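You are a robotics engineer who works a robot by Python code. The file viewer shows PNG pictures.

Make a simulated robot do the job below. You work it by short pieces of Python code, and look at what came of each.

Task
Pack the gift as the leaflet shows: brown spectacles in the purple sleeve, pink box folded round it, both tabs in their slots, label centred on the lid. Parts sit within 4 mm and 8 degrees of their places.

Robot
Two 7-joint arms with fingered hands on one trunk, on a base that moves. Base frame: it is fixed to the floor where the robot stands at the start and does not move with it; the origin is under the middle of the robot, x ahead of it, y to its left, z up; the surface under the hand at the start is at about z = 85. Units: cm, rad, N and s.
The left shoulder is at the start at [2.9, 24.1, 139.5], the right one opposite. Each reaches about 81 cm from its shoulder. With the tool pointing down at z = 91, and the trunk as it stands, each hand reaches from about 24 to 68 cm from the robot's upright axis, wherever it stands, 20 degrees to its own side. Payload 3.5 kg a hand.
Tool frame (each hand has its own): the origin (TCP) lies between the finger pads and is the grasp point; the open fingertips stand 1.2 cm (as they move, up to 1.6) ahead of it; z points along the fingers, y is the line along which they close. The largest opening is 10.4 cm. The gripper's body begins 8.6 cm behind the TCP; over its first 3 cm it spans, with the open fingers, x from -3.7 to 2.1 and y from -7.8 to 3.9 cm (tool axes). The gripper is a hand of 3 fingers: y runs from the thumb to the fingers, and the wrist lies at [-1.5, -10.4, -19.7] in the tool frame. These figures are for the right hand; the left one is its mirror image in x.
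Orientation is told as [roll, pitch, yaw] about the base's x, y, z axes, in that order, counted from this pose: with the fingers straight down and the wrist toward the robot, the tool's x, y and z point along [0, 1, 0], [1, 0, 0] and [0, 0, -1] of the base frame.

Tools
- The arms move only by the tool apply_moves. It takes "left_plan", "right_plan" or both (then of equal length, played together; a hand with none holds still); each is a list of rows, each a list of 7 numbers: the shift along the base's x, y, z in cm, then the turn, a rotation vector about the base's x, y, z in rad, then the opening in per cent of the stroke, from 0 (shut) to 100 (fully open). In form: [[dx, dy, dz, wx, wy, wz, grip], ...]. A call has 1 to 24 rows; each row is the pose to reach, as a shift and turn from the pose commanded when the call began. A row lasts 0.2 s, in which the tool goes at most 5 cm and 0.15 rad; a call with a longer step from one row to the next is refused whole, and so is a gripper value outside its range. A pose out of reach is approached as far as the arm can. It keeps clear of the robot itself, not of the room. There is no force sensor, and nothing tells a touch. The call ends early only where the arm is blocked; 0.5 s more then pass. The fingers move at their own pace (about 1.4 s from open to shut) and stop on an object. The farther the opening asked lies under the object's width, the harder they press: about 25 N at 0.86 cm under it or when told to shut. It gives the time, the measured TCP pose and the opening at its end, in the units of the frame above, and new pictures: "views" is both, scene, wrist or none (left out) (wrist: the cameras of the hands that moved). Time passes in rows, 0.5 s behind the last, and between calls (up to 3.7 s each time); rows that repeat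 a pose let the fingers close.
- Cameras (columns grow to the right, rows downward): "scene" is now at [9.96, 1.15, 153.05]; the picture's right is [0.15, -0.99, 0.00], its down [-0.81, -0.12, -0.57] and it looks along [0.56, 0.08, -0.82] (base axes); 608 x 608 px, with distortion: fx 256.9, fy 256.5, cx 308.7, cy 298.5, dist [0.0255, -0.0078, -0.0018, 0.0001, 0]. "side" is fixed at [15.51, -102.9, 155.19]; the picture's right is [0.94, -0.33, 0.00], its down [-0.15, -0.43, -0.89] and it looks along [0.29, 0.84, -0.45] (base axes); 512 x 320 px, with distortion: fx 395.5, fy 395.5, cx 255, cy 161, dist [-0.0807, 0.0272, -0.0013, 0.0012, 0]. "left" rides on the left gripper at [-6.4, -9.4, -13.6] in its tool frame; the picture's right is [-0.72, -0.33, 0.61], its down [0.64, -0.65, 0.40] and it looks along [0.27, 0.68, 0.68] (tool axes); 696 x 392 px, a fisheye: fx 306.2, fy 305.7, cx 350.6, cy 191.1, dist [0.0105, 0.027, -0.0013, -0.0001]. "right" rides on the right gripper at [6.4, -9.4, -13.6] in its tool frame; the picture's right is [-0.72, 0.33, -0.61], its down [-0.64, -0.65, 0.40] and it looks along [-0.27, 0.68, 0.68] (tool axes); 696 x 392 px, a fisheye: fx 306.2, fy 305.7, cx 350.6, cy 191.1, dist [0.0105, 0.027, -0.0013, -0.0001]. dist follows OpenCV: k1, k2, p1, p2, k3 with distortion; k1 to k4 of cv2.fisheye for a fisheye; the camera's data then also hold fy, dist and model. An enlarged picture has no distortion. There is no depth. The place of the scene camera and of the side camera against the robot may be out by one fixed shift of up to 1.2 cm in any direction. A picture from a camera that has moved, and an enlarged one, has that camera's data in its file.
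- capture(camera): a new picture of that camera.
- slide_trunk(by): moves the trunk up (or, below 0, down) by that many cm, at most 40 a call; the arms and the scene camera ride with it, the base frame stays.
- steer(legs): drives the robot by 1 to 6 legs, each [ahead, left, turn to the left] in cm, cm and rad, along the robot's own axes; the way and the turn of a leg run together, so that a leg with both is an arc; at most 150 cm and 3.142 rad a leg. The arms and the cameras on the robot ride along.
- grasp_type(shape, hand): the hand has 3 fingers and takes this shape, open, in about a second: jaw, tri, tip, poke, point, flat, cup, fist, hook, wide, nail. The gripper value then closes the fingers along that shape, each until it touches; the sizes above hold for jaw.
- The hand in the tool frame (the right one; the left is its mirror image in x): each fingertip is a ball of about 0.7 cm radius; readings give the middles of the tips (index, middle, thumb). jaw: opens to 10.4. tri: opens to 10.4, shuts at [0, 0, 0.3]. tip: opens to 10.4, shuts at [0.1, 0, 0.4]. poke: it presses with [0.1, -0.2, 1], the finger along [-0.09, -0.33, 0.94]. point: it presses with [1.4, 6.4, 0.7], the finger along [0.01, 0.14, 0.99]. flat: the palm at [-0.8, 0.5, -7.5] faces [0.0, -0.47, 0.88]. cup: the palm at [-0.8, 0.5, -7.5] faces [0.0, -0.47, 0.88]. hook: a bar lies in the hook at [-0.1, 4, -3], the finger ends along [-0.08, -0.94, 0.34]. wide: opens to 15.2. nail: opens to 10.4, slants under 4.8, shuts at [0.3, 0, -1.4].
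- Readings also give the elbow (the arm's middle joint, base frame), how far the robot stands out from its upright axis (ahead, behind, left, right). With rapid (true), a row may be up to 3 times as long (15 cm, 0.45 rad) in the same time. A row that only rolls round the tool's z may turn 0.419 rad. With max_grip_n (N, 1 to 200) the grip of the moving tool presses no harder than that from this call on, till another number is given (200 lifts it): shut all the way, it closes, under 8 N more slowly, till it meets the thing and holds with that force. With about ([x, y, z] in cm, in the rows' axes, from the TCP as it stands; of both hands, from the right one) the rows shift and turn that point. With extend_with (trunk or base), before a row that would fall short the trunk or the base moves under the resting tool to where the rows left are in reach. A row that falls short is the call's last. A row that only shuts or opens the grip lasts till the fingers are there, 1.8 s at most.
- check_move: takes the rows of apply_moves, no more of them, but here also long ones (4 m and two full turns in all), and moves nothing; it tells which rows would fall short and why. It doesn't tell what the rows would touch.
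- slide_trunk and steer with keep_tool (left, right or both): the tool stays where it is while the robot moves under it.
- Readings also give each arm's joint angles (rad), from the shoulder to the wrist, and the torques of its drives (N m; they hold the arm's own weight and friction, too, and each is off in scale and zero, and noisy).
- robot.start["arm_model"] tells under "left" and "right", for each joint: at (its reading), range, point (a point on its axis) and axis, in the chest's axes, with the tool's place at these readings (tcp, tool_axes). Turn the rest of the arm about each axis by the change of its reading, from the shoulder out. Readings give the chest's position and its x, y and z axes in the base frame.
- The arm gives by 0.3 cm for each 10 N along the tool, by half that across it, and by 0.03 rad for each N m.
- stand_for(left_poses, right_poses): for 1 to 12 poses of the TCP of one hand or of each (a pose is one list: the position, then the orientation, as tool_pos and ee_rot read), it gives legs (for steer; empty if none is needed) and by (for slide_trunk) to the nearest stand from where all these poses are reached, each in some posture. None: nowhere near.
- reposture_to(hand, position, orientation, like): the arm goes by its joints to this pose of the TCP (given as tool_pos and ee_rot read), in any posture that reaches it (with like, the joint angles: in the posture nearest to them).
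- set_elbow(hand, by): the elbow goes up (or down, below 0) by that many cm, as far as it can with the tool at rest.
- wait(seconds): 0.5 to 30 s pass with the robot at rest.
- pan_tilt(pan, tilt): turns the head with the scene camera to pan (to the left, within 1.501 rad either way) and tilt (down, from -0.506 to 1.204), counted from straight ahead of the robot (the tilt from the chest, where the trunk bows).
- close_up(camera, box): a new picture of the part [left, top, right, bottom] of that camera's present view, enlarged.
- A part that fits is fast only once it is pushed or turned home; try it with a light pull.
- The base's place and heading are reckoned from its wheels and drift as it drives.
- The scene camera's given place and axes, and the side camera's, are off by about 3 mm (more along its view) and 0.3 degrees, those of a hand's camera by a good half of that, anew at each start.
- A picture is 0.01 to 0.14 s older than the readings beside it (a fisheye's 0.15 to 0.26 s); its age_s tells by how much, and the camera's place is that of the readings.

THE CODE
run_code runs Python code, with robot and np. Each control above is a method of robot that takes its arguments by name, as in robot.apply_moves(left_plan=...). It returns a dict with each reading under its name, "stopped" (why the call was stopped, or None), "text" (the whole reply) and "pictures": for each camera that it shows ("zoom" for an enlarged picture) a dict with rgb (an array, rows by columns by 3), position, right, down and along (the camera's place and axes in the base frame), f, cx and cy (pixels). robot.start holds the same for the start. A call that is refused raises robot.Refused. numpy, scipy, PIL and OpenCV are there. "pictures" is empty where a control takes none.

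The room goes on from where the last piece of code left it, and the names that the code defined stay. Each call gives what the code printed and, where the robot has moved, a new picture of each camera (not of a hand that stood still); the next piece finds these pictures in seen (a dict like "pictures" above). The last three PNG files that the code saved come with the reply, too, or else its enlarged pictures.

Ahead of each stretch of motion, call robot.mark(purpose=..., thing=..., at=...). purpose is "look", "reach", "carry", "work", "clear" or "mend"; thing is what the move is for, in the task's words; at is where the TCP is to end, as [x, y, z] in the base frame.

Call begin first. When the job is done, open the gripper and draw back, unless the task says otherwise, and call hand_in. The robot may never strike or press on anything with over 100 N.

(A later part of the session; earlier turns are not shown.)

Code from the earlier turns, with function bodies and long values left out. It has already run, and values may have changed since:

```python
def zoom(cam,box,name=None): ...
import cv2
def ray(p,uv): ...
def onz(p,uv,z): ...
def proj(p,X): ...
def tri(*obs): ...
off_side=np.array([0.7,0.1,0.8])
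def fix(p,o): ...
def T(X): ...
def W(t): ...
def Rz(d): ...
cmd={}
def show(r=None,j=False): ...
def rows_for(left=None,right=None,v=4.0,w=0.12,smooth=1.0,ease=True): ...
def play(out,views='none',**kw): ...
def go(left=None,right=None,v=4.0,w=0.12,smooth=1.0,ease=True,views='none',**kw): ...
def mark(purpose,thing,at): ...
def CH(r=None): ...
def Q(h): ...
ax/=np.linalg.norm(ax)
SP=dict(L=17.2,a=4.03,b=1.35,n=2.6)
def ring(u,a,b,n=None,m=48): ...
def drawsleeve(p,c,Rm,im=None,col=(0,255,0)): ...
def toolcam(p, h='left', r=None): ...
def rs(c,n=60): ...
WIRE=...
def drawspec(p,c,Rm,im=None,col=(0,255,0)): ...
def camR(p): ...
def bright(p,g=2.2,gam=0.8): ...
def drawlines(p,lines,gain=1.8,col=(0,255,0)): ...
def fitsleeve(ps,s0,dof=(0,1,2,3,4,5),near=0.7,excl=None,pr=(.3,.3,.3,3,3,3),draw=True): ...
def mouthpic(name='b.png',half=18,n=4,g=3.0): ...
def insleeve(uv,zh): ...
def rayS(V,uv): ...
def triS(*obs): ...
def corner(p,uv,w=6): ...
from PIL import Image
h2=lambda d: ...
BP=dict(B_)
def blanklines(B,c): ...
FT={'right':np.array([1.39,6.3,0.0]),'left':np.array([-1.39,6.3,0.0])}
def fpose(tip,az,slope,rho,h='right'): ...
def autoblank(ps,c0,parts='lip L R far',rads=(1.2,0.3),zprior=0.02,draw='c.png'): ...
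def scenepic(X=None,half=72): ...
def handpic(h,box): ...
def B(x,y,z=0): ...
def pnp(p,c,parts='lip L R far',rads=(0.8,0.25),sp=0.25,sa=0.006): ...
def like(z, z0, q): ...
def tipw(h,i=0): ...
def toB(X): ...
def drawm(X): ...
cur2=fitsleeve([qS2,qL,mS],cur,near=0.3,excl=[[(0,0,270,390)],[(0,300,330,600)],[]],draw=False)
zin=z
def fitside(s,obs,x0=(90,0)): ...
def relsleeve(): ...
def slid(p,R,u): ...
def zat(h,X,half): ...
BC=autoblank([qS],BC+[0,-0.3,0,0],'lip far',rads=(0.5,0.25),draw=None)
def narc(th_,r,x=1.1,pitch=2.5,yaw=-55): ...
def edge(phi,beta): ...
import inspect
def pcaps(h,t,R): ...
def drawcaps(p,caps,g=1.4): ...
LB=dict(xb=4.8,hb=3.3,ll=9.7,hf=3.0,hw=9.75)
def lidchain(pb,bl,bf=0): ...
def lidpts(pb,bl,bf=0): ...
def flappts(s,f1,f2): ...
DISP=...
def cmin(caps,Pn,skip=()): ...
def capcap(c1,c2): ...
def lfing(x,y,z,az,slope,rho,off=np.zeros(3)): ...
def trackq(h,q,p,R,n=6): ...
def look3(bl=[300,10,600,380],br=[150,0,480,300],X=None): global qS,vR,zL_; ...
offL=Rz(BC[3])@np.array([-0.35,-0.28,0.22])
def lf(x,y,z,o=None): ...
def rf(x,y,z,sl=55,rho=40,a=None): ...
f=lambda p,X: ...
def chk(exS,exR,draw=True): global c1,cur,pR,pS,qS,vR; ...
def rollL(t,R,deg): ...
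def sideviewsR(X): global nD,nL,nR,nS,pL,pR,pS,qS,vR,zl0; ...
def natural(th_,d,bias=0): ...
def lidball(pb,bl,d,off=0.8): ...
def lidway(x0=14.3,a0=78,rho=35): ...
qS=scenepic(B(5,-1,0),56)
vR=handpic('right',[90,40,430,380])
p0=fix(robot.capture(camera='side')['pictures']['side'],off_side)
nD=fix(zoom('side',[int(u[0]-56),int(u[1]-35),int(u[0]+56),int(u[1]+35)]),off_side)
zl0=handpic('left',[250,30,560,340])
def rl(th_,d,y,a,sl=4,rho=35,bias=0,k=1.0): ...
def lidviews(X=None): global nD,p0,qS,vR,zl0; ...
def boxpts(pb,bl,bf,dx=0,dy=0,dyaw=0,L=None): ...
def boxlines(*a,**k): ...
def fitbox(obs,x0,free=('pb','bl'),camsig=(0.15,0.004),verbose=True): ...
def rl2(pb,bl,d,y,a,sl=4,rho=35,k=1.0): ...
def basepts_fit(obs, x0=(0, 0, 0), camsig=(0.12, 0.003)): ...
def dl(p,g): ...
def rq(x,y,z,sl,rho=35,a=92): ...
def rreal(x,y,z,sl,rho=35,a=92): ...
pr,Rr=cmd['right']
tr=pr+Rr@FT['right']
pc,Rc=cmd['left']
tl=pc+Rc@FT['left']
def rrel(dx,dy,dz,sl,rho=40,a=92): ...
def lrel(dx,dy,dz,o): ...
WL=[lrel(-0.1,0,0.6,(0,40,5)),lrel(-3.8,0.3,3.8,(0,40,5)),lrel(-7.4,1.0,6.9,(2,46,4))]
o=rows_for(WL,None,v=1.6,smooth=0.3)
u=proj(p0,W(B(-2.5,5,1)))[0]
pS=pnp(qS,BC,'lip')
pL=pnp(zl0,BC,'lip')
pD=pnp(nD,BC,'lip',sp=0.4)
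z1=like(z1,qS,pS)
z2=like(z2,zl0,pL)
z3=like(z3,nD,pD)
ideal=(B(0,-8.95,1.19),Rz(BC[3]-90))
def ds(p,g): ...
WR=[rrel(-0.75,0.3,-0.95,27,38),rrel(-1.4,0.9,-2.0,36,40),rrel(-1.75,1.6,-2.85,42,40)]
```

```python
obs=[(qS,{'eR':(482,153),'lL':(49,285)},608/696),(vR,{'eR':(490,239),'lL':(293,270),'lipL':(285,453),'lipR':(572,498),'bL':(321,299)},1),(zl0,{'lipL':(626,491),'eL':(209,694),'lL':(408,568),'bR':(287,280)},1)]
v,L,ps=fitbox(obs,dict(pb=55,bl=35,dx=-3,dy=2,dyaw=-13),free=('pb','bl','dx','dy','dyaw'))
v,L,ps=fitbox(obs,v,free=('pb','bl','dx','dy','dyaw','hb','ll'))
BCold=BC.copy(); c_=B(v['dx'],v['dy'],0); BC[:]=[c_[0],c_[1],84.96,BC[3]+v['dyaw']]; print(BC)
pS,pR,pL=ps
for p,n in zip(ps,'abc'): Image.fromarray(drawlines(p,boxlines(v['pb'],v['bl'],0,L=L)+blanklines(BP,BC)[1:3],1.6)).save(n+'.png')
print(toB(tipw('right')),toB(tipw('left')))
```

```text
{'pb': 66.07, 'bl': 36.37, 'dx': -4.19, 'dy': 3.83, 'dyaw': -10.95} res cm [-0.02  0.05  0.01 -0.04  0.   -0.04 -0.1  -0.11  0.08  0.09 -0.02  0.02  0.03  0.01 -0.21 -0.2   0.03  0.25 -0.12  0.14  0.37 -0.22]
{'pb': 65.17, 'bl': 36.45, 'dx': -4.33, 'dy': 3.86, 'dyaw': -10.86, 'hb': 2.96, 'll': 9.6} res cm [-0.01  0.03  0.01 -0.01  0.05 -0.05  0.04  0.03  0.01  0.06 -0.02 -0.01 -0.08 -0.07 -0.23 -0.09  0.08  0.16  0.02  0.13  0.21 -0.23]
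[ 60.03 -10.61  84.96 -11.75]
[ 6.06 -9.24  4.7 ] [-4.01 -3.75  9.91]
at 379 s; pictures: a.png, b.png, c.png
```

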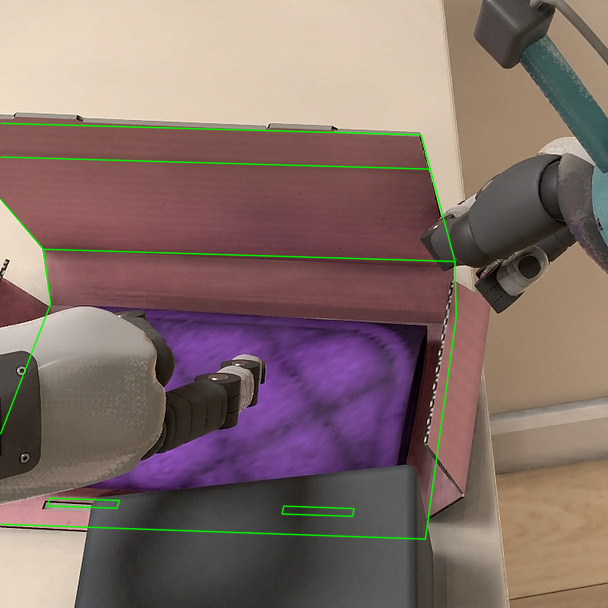

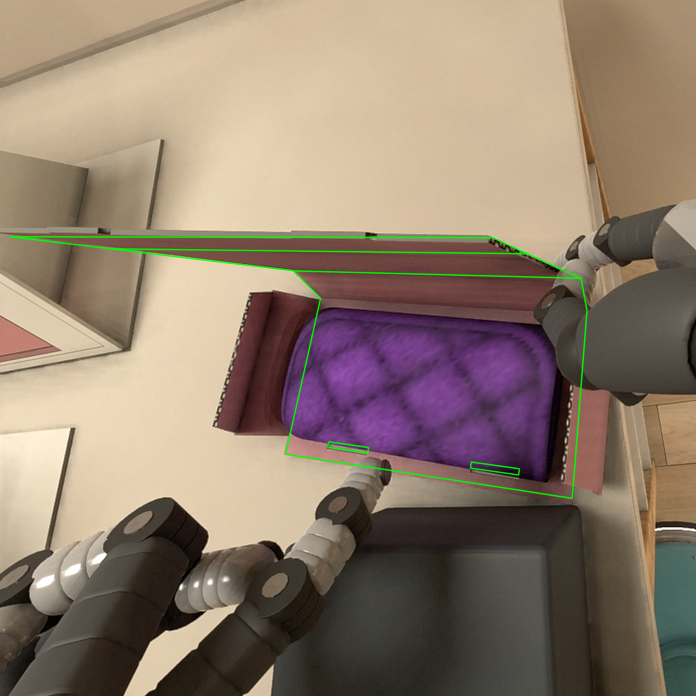

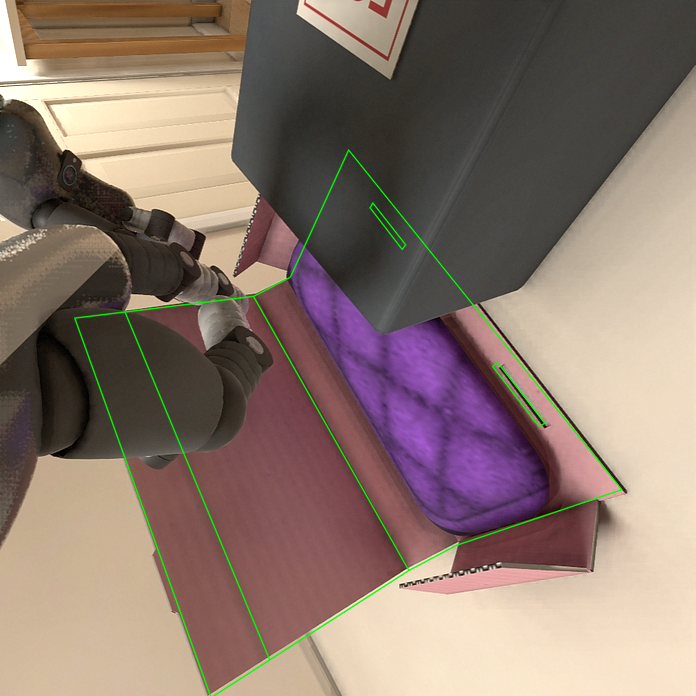

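```python
def on(p,uv,z): 
    X=onz(p,np.array(uv,float),z); return T(X.reshape(-1,3)[0])
k=608/696
print('top back L',T(tri((pS,np.array([110,570])*k),(pL,(384,333)))[0]),'top back R',T(tri((pS,np.array([475,534])*k),(pR,(549,547)),(pL,(232,161)))[0]))
print('bottom back R',on(pR,(581,507),85),'bottom back L',on(pR,(381,510),85),on(pL,(520,290),85))
print('lip corners',B(-5.84,9.72),B(-5.84,-9.72))
g0=(B(0,-8.95,1.19),Rz(BC[3]-90))
cur=fitsleeve([pS,pR,pL],g0,dof=(0,1,5),near=0.7,excl=[[(0,300,180,500),(160,350,270,460),(80,462,430,608)],[(530,280,696,400)],[(225,150,450,335)]]); relsleeve()
print(fitside(1,[(pL,{'2f':(500,566),'1f':(593,570),'2b':(401,586)},1),(pR,{'2f':(214,425),'2b':(251,293),'1f':(234,433),'1b':(275,291)},1)],(60,60)),fitside(-1,[(pS,{'2f':(488,507),'1f':(530,568),'2b':(517,322)},608/696),(pR,{'2f':(562,482),'1f':(601,494)},1),(pL,{'2b':(235,274)},1)],(60,60)))
```

```text
top back L [52.74 -7.31 91.74] top back R [ 52.02 -19.22  91.78]
bottom back R [ 51.87 -19.43  85.  ] bottom back L [52.46 -7.16 85.  ] [52.48 -7.08 85.  ]
lip corners [56.3   0.1  84.96] [ 52.34 -18.94  84.96]
sleeve centre [ 59.61 -10.07  86.15] mouth [ 57.61 -18.8   86.15] yaw -102.9 elev 0.0 roll 0.0 res 0.73 mm [81, 135, 96]
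sleeve rel [-0.52  0.44  1.19] yaw -1.2
wall 53.4 flap 66.5 res px 3.8
wall 48.4 flap 76.0 res px 8.2
[53.36 66.5 ] [48.37 76.05]
at 379 s; pictures: none, as the robot has not moved
```

```python
import os,types
G=globals()
print([k for k,v in G.items() if isinstance(v,types.FunctionType) and v.__code__.co_filename!='' and not k.startswith('_')])
print([(k,G[k].get('rgb').shape[:2]) for k in list(G) if isinstance(G[k],dict) and 'rgb' in G[k]])
print(os.listdir('.'))
```

```text
['zoom', 'ray', 'onz', 'proj', 'tri', 'ortho', 'B', 'mosaic', 'grid', 'top', 'fix', 'T', 'rpy2R', 'R2rpy', 'W', 'fk', 'Rz', 'Rx', 'Ry', 'ori', 'chest', 'ik', 'quad', 'segd', 'handcaps', 'clear', 'follow', 'gaussian_filter1d', 'meas', 'sync', 'angs', 'show', 'path', 'rows_for', 'torows', 'play', 'go', 'chk', 'mark', 'ttop', 'basepose', 'leg_to', 'drive', 'shape', 'SC', 'hold', 'CH', 'Q', 'swivel', 'least_squares', 'rimpts', 'dcurve', 'graspR', 'fitspec', 'rel', 'chk1', 'lowest', 'elbow_to', 'ring', 'sleevepts', 'drawsleeve', 'drawtips', 'sil', 'purple', 'pcontour', 'hullpts', 'scoopR', 'ok', 'toolcam', 'fitin', 'minimize', 'map_coordinates', 'poly', 'rs', 'drawspec', 'redmap', 'fitwire', 'zoomat', 'lip', 'sleeveR', 'pushpose', 'scoop', 'view', 'over', 'camR', 'orthon', 'toolfrom', 'arcpath', 'bright', 'alignR', 'bias', 'dopush', 'full', 'redpts', 'fitred', 'sleeveclear', 'run', 'measure', 'sleeveworld', 'jpath', 'sim', 'lippath', 'jscore', 'through', 'report', 'design', 'cross', 'blend', 'flipq', 'nsteps', 'fin', 'f', 'subdiv', 'tryseq', 'purple_old', 'joint', 'lipbias', 'lipto', 'lipnow', 'nudge', 'shiftof', 'about', 'upose', 'boxpt', 'goto', 'inhand', 'uto', 'CS', 'arcmove', 'predict', 'defl', 'cpoint', 'theta_of', 'pinchpath', 'look', 'boxpose', 'rfit', 'mpose', 'onbox', 'drawlines', 'uppath',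 'chestrel', 'sols', 'relw', 'wpose', 'flippath', 'flipat', 'resample', 'steps', 'handpts', 'fitsleeve', 'spose', 'onplane', 'mouthpic', 'ringpts', 'fres', 'insleeve', 'rayS', 'triS', 'corner', 'lipat', 'lipat2', 'about_tip', 'blankpts', 'adj', 'h2', 'unpack', 'resid', 'adjt', 'contour', 'resid2', 'place', 'blanklines', 'tpose', 'chestz', 'evalstand', 'fitblank', 'mv', 'frame', 'fR', 'fpose', 'tonow', 'chest_at', 'pinkness', 'edgeobs', 'outline', 'autoblank', 'scenepic', 'handpic', 'pnp', 'like', 'tipw', 'toB', 'fitball', 'fing', 'threepics', 'drawm', 'arcR', 'views', 'sidepts', 'fitside', 'sidelines', 'fing2', 'flapball', 'npose', 'relsleeve', 'slid', 'zat', 'nail', 'nailviews', 'narc', 'edge', 'pcaps', 'drawcaps', 'lidchain', 'lidpts', 'flappts', 'cmin', 'capcap', 'lfing', 'trackq', 'look3', 'lf', 'rf', 'rollL', 'sideviewsR', 'brentq', 'natural', 'lidball', 'lidway', 'rl', 'lidviews', 'boxpts', 'boxlines', 'fitbox', 'rl2', 'basepts_fit', 'dl', 'rq', 'rreal', 'rrel', 'lrel', 'ds', 'on']
[('zs', (608, 608)), ('z1', (608, 608)), ('z2', (696, 696)), ('z3', (320, 512)), ('z4', (608, 608)), ('z5', (696, 696)), ('z6', (696, 696)), ('z7', (608, 608)), ('sd', (320, 512)), ('sc', (608, 608)), ('zq', (320, 512)), ('za', (696, 696)), ('zb', (320, 512)), ('zc', (608, 608)), ('sc1', (608, 608)), ('zs2', (320, 512)), ('qL', (696, 696)), ('qR', (696, 696)), ('p', (696, 696)), ('pL', (696, 696)), ('zt1', (696, 696)), ('zl', (696, 696)), ('zt2', (696, 696)), ('zn', (696, 696)), ('zh1', (696, 696)), ('zr', (696, 696)), ('b_', (696, 696)), ('zr2', (696, 696)), ('zl2', (696, 696)), ('zr3', (696, 696)), ('pR', (696, 696)), ('zr4', (696, 696)), ('zr5', (696, 696)), ('zf2', (696, 696)), ('zv1', (696, 696)), ('zv2', (696, 696)), ('zv3', (696, 696)), ('zv4', (696, 696)), ('zv5', (696, 696)), ('zv6',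 (696, 696)), ('zp', (320, 512)), ('zfl', (696, 696)), ('q2', (696, 696)), ('za2', (696, 696)), ('za3', (696, 696)), ('zb0', (320, 512)), ('za4', (696, 696)), ('zm', (320, 512)), ('p0', (320, 512)), ('za5', (696, 696)), ('za6', (696, 696)), ('tc', (696, 696)), ('zsp', (696, 696)), ('zleg', (608, 608)), ('tcR', (392, 696)), ('zL2', (696, 696)), ('zR2', (696, 696)), ('zlegL', (696, 696)), ('zlegR', (696, 696)), ('z1_', (696, 696)), ('z2_', (696, 696)), ('z3_', (696, 696)), ('zR3', (696, 696)), ('ps_', (608, 608)), ('zL', (696, 696)), ('zA', (696, 696)), ('zB', (608, 608)), ('ref0', (696, 696)), ('ref1', (696, 696)), ('ref2', (696, 696)), ('zC', (608, 608)), ('zD', (320, 512)), ('refS', (696, 696)), ('zd', (320, 512)), ('nL', (696, 696)), ('zm1', (320, 512)), ('zm2', (320, 512)), ('zm1_', (320, 512)), ('zE', (608, 608)), ('zF', (608, 608)), ('pd_', (320, 512)), ('zr_', (696, 696)), ('zm_', (320, 512)), ('zs_', (608, 608)), ('zd_', (320, 512)), ('qH', (696, 696)), ('qS', (608, 608)), ('zL_', (696, 696)), ('zR_', (696, 696)), ('qS2', (608, 608)), ('mS', (608, 608)), ('mL', (696, 696)), ('mR', (696, 696)), ('zin', (696, 696)), ('vS', (608, 608)), ('vL', (696, 696)), ('vR', (696, 696)), ('vD', (320, 512)), ('zl_', (696, 696)), ('zr2_', (696, 696)), ('pr0', (392, 696)), ('nS', (608, 608)), ('nR', (696, 696)), ('qL_', (696, 696)), ('qR_', (696, 696)), ('pS', (608, 608)), ('zl0', (696, 696)), ('nD', (320, 512)), ('pD', (320, 512)), ('mD', (320, 512)), ('zz', (696, 696))]
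['now.json', '.link', '.new', 'a.png', '.mark', 'c.png', '.shown', 'printed.txt', 'pics', 'b.png']
at 379 s; pictures: none, as the robot has not moved
```

```python
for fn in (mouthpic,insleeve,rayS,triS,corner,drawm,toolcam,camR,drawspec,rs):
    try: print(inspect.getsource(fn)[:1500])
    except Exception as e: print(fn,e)
names=list(G); i=names.index('mouthpic'); 
print([(k,(np.round(G[k],2) if isinstance(G[k],(np.ndarray,float)) and np.size(G[k])<10 else type(G[k]).__name__)) for k in names[i:i+50] if not callable(G[k])])
i=names.index('zin'); print([(k,(np.round(G[k],2) if isinstance(G[k],(np.ndarray,float)) and np.size(G[k])<10 else type(G[k]).__name__)) for k in names[i-20:i+20] if not callable(G[k])])
Image.fromarray(bright(zin,2.2)).save('a.png')
```

```text
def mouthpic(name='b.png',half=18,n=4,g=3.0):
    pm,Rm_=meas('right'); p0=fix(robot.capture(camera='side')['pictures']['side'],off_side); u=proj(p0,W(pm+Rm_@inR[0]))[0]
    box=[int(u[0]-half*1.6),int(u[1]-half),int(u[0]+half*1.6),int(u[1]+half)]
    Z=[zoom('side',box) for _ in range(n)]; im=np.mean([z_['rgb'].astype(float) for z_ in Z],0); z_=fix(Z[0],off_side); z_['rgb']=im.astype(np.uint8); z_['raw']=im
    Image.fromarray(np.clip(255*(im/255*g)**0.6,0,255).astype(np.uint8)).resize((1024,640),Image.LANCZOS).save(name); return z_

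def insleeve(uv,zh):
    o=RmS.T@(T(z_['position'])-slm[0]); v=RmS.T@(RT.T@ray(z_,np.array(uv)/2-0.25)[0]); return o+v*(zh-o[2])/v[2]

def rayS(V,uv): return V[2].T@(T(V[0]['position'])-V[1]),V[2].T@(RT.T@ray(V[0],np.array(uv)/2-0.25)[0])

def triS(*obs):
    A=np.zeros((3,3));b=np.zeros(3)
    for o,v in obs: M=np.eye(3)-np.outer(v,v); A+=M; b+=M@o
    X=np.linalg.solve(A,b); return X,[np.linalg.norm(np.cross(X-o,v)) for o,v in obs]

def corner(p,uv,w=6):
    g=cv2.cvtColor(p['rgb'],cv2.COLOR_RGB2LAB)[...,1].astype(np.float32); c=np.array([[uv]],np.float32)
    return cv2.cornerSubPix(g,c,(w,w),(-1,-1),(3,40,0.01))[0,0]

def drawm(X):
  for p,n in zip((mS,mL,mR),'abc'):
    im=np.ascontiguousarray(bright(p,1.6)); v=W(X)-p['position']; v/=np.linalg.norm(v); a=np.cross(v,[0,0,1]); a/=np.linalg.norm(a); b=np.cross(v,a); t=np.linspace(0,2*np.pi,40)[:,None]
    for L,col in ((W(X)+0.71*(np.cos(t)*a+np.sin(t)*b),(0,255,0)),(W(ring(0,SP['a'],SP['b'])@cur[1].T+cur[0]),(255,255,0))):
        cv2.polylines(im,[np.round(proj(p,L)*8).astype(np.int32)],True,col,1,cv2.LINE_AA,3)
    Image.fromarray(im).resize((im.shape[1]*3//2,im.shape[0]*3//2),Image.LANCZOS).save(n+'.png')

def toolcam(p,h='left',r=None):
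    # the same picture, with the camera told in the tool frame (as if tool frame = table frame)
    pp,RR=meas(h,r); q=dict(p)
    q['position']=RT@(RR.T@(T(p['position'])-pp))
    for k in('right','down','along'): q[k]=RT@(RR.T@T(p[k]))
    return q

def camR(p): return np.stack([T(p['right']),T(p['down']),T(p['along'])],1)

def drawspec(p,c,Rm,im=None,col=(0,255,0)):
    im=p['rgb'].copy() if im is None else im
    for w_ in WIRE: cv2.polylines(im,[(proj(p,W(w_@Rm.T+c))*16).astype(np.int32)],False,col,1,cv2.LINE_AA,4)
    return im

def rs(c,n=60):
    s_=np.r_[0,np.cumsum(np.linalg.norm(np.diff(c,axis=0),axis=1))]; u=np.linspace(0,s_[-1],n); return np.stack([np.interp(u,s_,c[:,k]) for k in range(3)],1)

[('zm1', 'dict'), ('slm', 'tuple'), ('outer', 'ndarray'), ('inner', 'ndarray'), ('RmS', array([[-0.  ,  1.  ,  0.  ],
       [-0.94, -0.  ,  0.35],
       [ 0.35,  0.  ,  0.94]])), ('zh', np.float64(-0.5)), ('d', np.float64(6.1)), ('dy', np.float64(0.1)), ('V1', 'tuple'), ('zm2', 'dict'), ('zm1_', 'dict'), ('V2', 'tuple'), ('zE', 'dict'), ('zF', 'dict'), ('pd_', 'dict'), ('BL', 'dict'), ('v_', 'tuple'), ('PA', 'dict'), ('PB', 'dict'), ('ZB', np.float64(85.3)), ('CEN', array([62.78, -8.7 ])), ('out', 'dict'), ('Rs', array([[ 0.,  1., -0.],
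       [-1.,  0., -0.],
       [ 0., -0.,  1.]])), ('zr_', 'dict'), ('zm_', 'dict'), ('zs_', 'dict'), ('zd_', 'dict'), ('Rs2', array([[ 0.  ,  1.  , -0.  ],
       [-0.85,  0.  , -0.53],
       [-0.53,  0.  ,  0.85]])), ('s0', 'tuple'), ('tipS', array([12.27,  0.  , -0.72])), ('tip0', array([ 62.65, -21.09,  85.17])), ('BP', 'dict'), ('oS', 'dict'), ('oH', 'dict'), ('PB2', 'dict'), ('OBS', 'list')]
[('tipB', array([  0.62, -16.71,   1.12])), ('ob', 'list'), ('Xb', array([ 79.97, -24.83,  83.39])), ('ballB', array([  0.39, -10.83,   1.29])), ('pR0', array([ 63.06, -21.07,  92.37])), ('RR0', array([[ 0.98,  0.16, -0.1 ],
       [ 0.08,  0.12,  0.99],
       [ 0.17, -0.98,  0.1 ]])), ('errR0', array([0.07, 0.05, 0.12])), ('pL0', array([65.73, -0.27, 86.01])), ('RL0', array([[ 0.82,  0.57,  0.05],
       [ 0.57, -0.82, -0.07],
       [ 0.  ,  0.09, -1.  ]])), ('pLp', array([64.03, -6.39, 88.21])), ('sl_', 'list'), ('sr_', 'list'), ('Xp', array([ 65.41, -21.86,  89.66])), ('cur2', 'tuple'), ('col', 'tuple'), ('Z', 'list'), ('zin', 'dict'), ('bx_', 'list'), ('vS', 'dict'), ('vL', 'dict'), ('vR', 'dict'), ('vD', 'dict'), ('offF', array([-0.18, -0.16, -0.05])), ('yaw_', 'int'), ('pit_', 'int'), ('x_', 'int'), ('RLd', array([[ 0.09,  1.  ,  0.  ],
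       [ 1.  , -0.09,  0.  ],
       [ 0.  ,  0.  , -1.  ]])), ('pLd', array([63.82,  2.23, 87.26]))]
at 379 s; pictures: a.png
```

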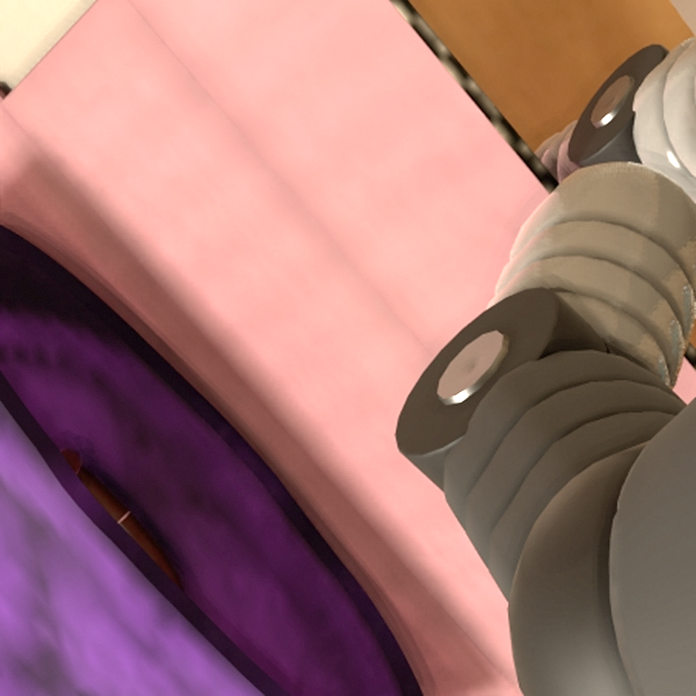

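```python
print([ (w_.shape,w_.min(0).round(2),w_.max(0).round(2)) for w_ in WIRE])
print(cur2, T(zin['position']))
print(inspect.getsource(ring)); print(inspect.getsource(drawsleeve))
im=bright(zin,2.5).copy()
for sp,col in((cur2,(0,255,0)),):
    L_=ring(0,SP['a'],SP['b'])@sp[1].T+sp[0]; cv2.polylines(im,[np.round(proj(zin,W(L_))*8).astype(np.int32)],True,col,1,cv2.LINE_AA,3)
Image.fromarray(im).save('a.png')
for uv in[(66,455),(78,468),(124,518),(180,590)]:
    o=cur2[1].T@(T(zin['position'])-cur2[0]); v_=cur2[1].T@T(ray(zin,np.array(uv,float))[0]); print(uv,[(o+v_*(zh-o[2])/v_[2]).round(2) for zh in(-0.7,-0.4,0)])
import matplotlib; matplotlib.use('Agg'); import matplotlib.pyplot as plt
fig,ax=plt.subplots(2,1,figsize=(8,6))
for w_ in WIRE: ax[0].plot(w_[:,0],w_[:,1]); ax[1].plot(w_[:,0],w_[:,2])
for a_ in ax: a_.set_aspect('equal')
fig.savefig('b.png')
```

```text
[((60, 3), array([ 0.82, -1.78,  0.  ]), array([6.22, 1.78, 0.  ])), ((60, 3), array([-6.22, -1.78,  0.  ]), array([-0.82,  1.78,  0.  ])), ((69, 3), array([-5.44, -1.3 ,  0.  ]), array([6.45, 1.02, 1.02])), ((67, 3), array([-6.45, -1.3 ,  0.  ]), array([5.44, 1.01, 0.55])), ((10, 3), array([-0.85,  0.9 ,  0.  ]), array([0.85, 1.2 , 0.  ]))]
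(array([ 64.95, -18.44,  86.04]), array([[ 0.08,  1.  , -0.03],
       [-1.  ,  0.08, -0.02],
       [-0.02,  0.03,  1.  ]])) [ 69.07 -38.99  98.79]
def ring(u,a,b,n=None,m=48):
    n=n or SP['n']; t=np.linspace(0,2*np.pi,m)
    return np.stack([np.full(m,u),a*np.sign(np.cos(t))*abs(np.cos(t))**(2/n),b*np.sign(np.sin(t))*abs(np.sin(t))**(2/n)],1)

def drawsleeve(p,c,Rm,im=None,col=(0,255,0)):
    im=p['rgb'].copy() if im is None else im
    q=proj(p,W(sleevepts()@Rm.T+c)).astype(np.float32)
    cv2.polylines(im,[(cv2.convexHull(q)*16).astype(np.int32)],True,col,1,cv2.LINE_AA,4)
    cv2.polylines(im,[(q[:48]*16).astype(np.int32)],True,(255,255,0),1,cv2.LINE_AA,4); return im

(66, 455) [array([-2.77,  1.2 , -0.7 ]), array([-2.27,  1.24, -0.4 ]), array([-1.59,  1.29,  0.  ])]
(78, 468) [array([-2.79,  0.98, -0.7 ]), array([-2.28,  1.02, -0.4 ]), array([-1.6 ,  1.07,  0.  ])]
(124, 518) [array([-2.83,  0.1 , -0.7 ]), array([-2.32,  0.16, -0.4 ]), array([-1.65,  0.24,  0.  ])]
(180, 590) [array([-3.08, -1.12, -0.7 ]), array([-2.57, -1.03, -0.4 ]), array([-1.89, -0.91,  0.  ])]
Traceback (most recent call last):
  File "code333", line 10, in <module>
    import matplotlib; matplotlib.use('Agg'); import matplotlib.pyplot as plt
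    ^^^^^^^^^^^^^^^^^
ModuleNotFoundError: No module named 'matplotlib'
at 379 s; pictures: a.png
```

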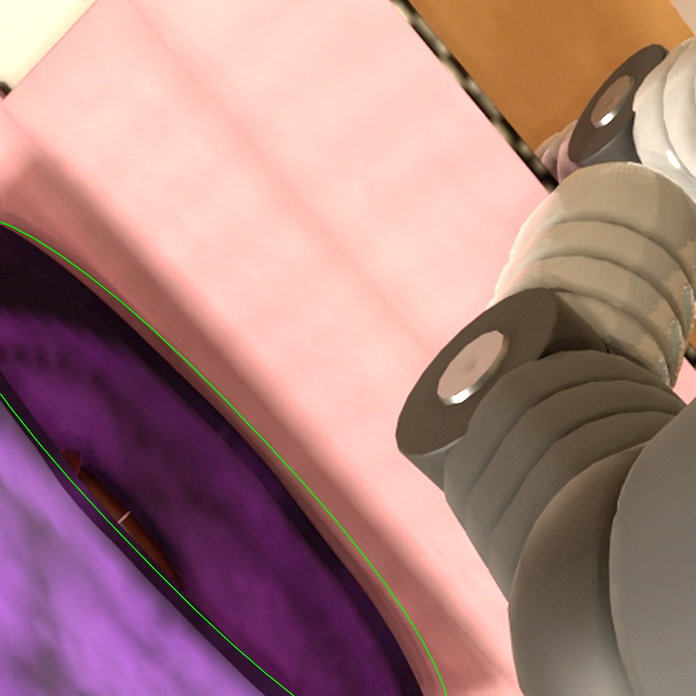

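```python
dc=np.array([[52.7,-7.1],[52.0,-19.45],[40.6,-18.8],[41.3,-6.45]]); P_=[]
for a in np.linspace(0,1,22):
    for b in np.linspace(0,1,22):
        xy=(dc[0]*(1-a)+dc[1]*a)*(1-b)+(dc[3]*(1-a)+dc[2]*a)*b; P_.append([*xy,91.8])
        if a in(0,1) or b in(0,1): P_+=[[*xy,z] for z in np.linspace(85,91.2,8)]
DISP=np.array(P_+[(x,y,91.9) for x in np.linspace(38,41,4) for y in np.linspace(-15.6,-10.4,6)])
cp,ca=CH(); ex=Rz(BC[3])@[1,0,0]; ey=Rz(BC[3])@[0,1,0]
offL=Rz(2.3)@np.array([-0.3,-0.25,0.25])
LP=(-5,91,0)
WL=[lf(-5.0,-2.2,8.5,(-2,70,2)),lf(-5.5,-1.5,4.5,(-5,89,0)),lf(-5.6,-1.5,1.6,LP)]
pr,Rr=cmd['right']
WR=[(pr+0.3*ex-1.2*ey+[0,0,0.3],Rr,100),(pr+0.5*ex-3*ey+[0,0,1.0],Rr,100),(pr-6*ey+[0,0,1.5],Rr,100)]
o=rows_for(WL,WR,v=1.6,w=0.1,smooth=0.5)
for a,b in zip(o['left'],o['right']):
    cl=pcaps('left',a[0]-offL,a[1]); cr=pcaps('right',b[0],b[1])
    print(toB(a[0]-offL+a[1]@FT['left']).round(1),*cmin(cl,DISP),*cmin(cl,flappts(1,53,66)),*cmin(cl,lidpts(65,37)),'| R',*cmin(cr,flappts(-1,48,76)),*cmin(cr,lidpts(65,37),skip=('index',)),capcap(cl,cr)[0])
print(trackq('left',Q('left'),*WL[-1][:2])[:3])
```

```text
[-3.8 -3.5  9.5] 3.4 index 10.9 th2 7.5 index | R 1.6 index 0.3 th1 7.4
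[-4.  -3.2  9.3] 3.2 index 10.7 th2 7.4 mid1 | R 1.6 index 0.5 th1 7.9
[-4.3 -2.9  9. ] 2.8 index 10.4 th2 7.3 mid1 | R 1.6 index 0.7 th1 8.6
[-4.6 -2.6  8.8] 2.5 index 10.0 th2 7.2 mid1 | R 1.6 index 0.9 th1 9.3
[-4.9 -2.3  8.5] 2.1 index 9.6 th2 7.1 mid1 | R 1.7 index 1.2 th1 10.0
[-5.1 -2.1  7.8] 1.6 index 8.9 th2 7.0 mid1 | R 1.8 index 1.6 th1 10.8
[-5.2 -1.9  6.7] 1.2 index 8.0 th2 6.8 mid1 | R 2.1 index 2.1 th1 11.4
[-5.4 -1.7  5.6] 1.0 index 7.0 th2 6.3 mid1 | R 2.4 index 2.6 th1 11.9
[-5.5 -1.5  4.4] 0.8 th1 6.1 th3 5.7 palm | R 2.8 index 3.3 th1 12.2
[-5.5 -1.5  3.1] 0.7 th1 5.0 th3 5.0 wrist | R 3.6 index 4.5 th1 13.1
[-5.6 -1.5  2.1] 0.7 index2 4.2 th3 4.4 wrist | R 4.3 index 5.6 th1 13.8
[-5.6 -1.5  1.6] 0.7 th1 3.9 th3 4.2 wrist | R 4.7 index 6.1 th1 14.2
(array([ 1.31,  0.52, -1.62,  1.35,  1.79, -1.02, -1.11]), np.float64(3.2596733726053464e-05), np.float64(0.917199482747399))
at 379 s; pictures: none, as the robot has not moved
```

```python
mark('mend','pink box',WL[-1][0])
r=play(o); show()
qS=scenepic(B(1,0,3),56); vR=handpic('right',[60,60,400,390]); zl0=handpic('left',[230,30,560,360])
Image.fromarray(drawlines(qS,blanklines(BP,BC)[1:3]+[boxlines(60,30,0)[0]],1.5)).save('a.png')
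X=tipw('left'); print(toB(X)); Xe=X+Rz(2.3)@[0.3,0.15,-0.35]
nR=zat('right',X,30); nL=zat('left',X,60)
Image.fromarray(np.hstack([f(nR,Xe),f(nL,Xe)])).save('b.png'); Image.fromarray(np.hstack([drawlines(vR,blanklines(BP,BC)[1:3],1.5),drawlines(zl0,blanklines(BP,BC)[1:3],1.5)])).save('c.png')
```

```text
t 381.4 stopped None base [ 10.6  -22.55] 7.9 chest z 126.74
  left [55.93 -5.01 87.64] [-95.22  -7.91   0.  ] w 0.0 err [ 0.03  0.1  -0.04] 0.008 elb [ 36.61  18.22 116.24]
  right [ 57.1  -25.5   93.81] [-20.91 -34.49  43.14] w 0.0 err [-0.08  0.25  0.03] 0.001 elb [ 34.34 -60.62 105.57]
[-5.85 -1.73  1.8 ]
at 381 s; pictures: scene, right, left, side, a.png, b.png, c.png
```

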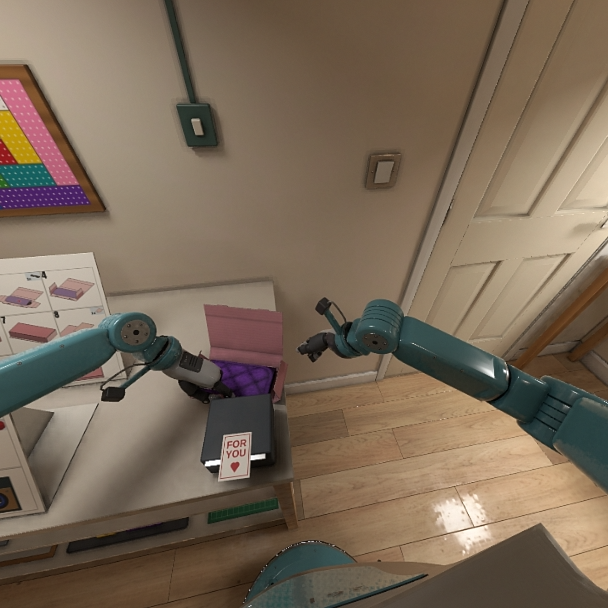

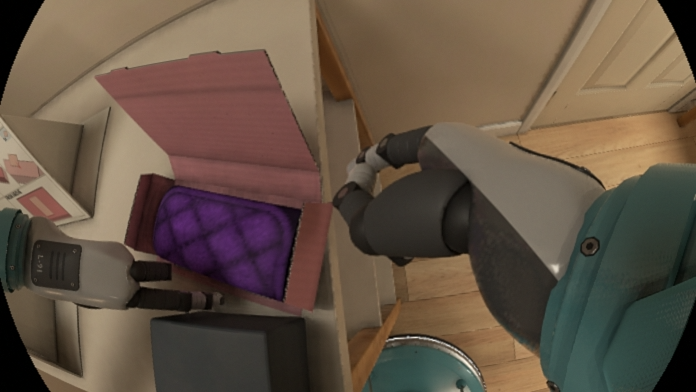

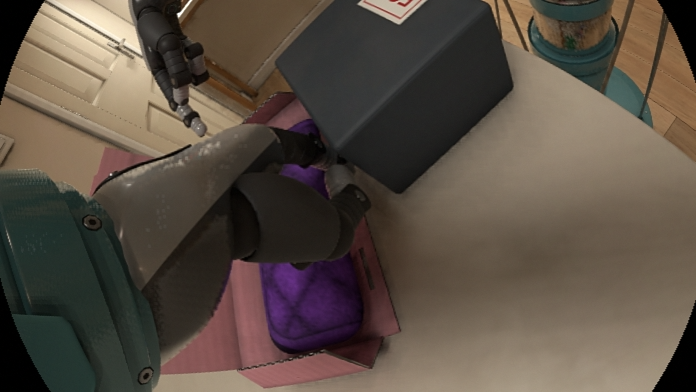

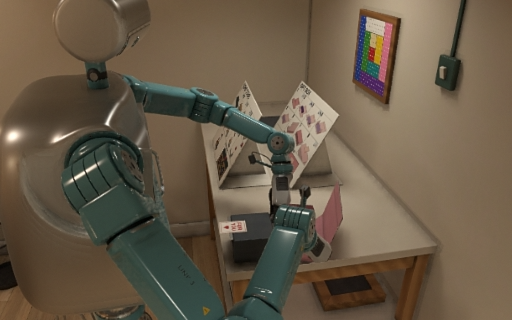

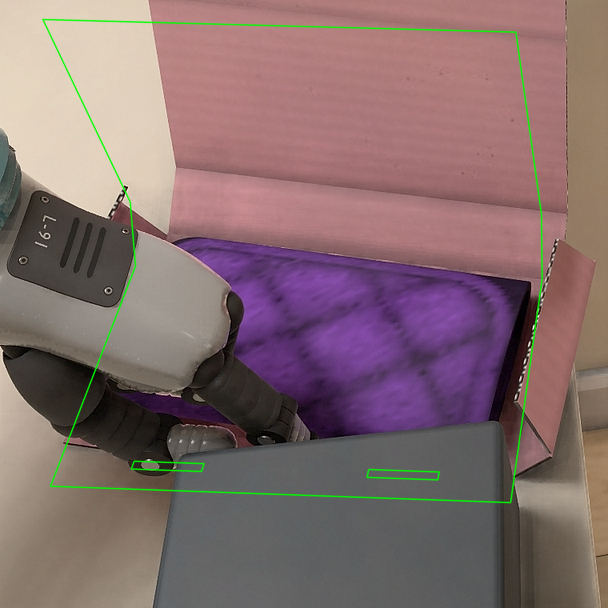

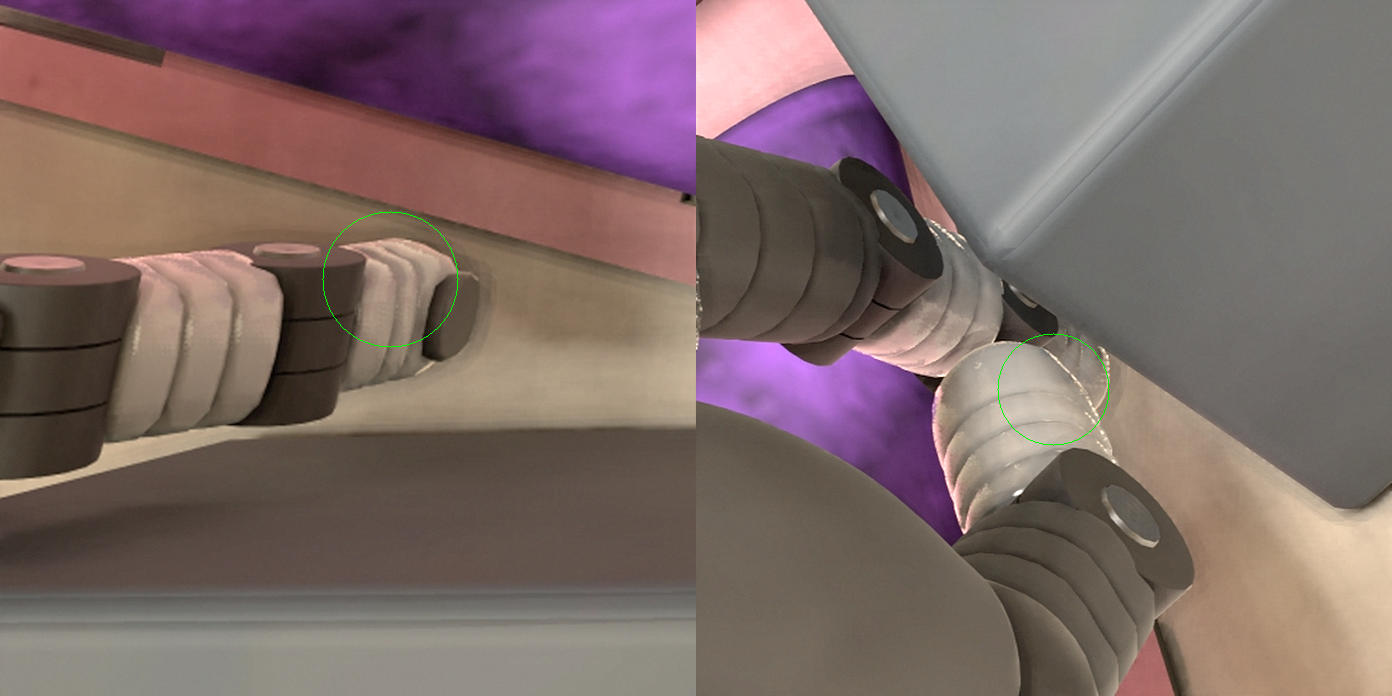

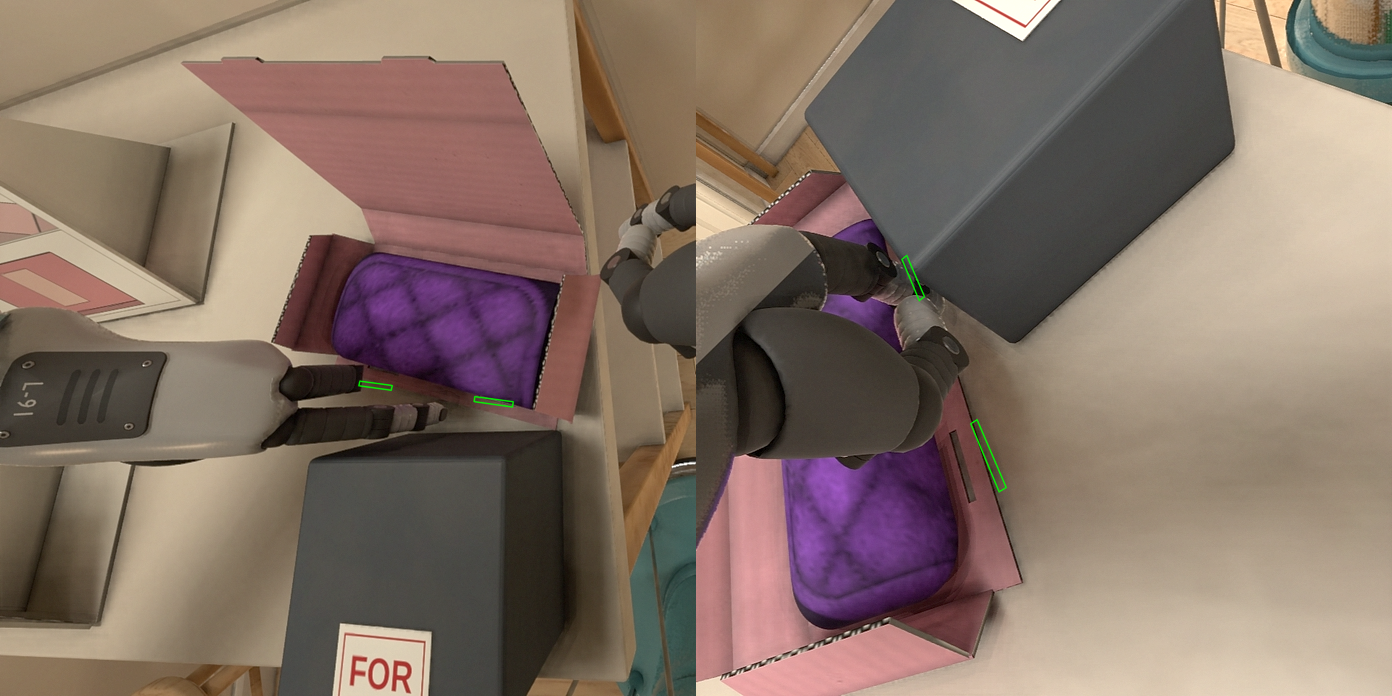

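```python
obs=[(qS,{'lL':(176,168),'lR':(565,212)},1),(vR,{'eL':(183,63),'eR':(503,63),'lL':(365,208),'lR':(586,234),'lipR':(556,425)},1),(zl0,{'lipL':(326,582)},1)]
LB['hb']=3.1; LB['ll']=9.65
v,L,ps=fitbox(obs,dict(pb=45,bl=30,dx=1,dy=-1,dyaw=-5),free=('pb','bl','dx','dy','dyaw'))
def setBC(v):
    global ex,ey
    c_=B(v['dx'],v['dy'],0); BC[:]=[c_[0],c_[1],84.96,BC[3]+v['dyaw']]; ex=Rz(BC[3])@[1,0,0]; ey=Rz(BC[3])@[0,1,0]; print('BC',BC)
setBC(v); pS,pR,pL=ps
cur=fitsleeve([pS,pR,pL],(B(-0.5,-8.5,1.19),Rz(BC[3]-91)),dof=(0,1,5),near=0.7,excl=[[(0,225,250,500),(200,380,320,460),(280,415,505,608)],[(530,270,696,420)],[(0,150,260,475)]],draw=False); relsleeve()
Image.fromarray(np.hstack([drawsleeve(dict(p,rgb=drawlines(p,blanklines(BP,BC)[1:3]+boxlines(v['pb'],v['bl'],0),1.5,(0,255,255))),*cur) for p in (pR,pL)])).save('a.png')
Xb,res=tri((like(nR,vR,pR),(385,312)),(like(nL,zl0,pL),(358,375))); print('ball',toB(T(Xb)),res,'kin',toB(X),'lip corners',B(-5.84,9.72),B(-5.84,-9.72))
```

```text
{'pb': 46.32, 'bl': 28.71, 'dx': 0.9, 'dy': -0.55, 'dyaw': -5.75} res cm [-0.06 -0.03  0.08  0.03  0.06  0.09  0.05 -0.   -0.19 -0.16 -0.01 -0.01  0.08  0.06 -0.01  0.01]
BC [ 60.8  -11.33  84.96 -17.49]
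sleeve centre [ 60.42 -10.8   86.15] mouth [ 57.53 -19.28  86.15] yaw -108.8 elev 0.0 roll 0.0 res 1.22 mm [87, 87, 84]
sleeve rel [-0.52  0.39  1.19] yaw -1.3
ball [-6.57 -1.52  1.85] [0.12 0.12] kin [-6.6  -1.85  1.8 ] lip corners [58.15 -0.31 84.96] [ 52.31 -18.85  84.96]
at 381 s; pictures: a.png
```

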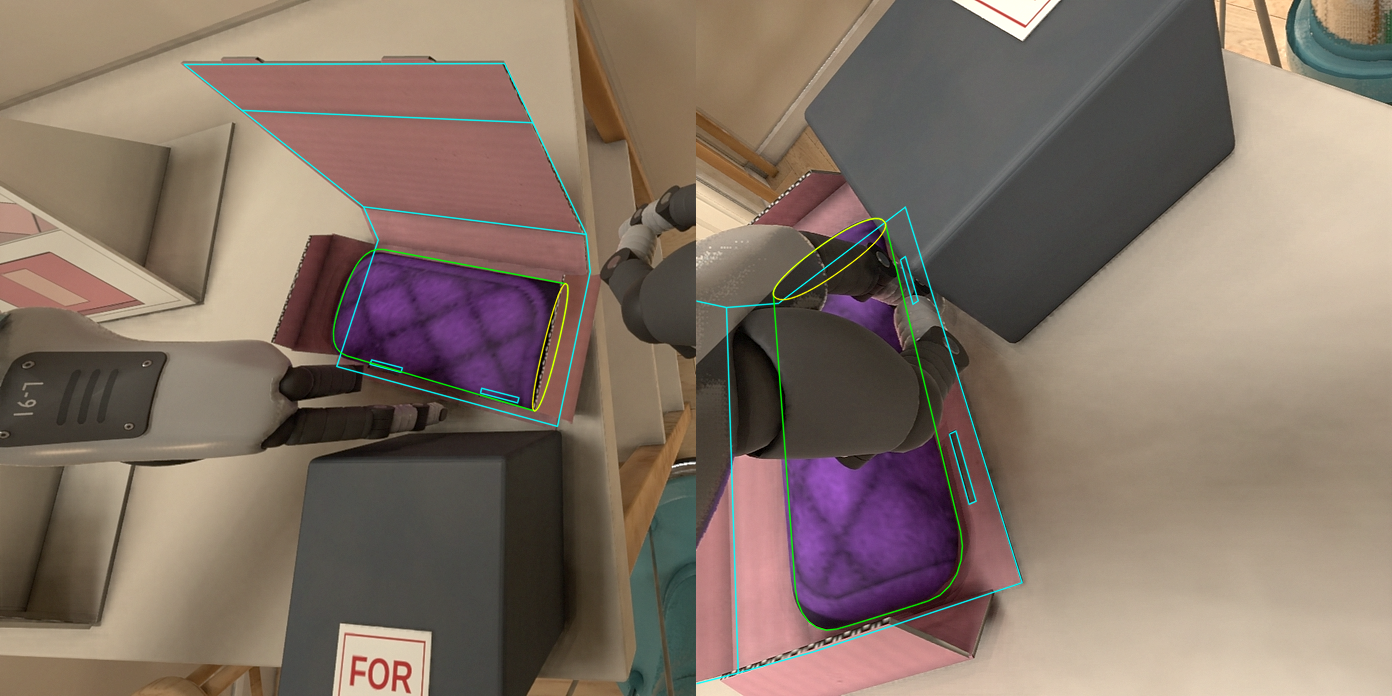

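```python
pc,Rc=cmd['left']
WL=[(pc+1.05*ex+[0,0,-0.25],Rc,100),(pc+1.1*ex+[0,0,-1.15],Rc,100)]
mark('mend','pink box',WL[-1][0])
r=go(left=WL,v=0.45,smooth=0.3)
X=tipw('left'); print(toB(X)); Xe=X+Rz(2.3)@[0.1,0.15,-0.3]
vR=handpic('right',[60,60,400,390]); zl0=handpic('left',[230,30,560,360]); nR=zat('right',X,30); nL=zat('left',X,60)
Image.fromarray(np.hstack([f(nR,Xe),f(nL,Xe)])).save('b.png'); Image.fromarray(np.hstack([drawlines(vR,blanklines(BP,BC)[1:3],1.5),drawlines(zl0,blanklines(BP,BC)[1:3],1.5)])).save('c.png'); show(j=True)
```

```text
t 383.2 stopped None base [ 10.6  -22.55] 7.9 chest z 126.74
  left [56.8  -5.46 86.57] [-95.28  -7.85  -0.57] w 0.0 err [-0.14 -0.02  0.04] 0.005 elb [ 36.81  16.91 115.6 ]
  right [ 57.12 -25.48  93.82] [-20.91 -34.49  43.14] w 0.0 err [-0.07  0.27  0.04] 0.001 elb [ 34.34 -60.62 105.57]
[-5.64 -2.02  0.75]
t 383.2 stopped None base [ 10.6  -22.55] 7.9 chest z 126.74
  left [56.8  -5.46 86.57] [-95.28  -7.85  -0.57] w 0.0 err [-0.14 -0.02  0.04] 0.005 elb [ 36.81  16.91 115.6 ]
     q [ 1.25  0.47 -1.56  1.26  1.76 -1.06 -1.16] tq [12.85  1.02  5.23  1.24  0.31  0.08 -0.06] tips [[-1.42, 6.32, 0.01], [1.07, -0.63, -5.8], [-1.65, 3.2, -2.64]]
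  right [ 57.12 -25.48  93.82] [-20.91 -34.49  43.14] w 0.0 err [-0.07  0.27  0.04] 0.001 elb [ 34.34 -60.62 105.57]
     q [ 0.56  0.68 -0.74  2.    0.78 -1.22  1.83] tq [ 8.57  3.22  4.62  3.67 -0.12  0.55 -0.08] tips [[1.32, 6.29, 0.03], [-1.04, -0.73, -5.68], [1.69, 3.15, -2.64]]
at 383 s; pictures: scene, left, side, b.png, c.png
```

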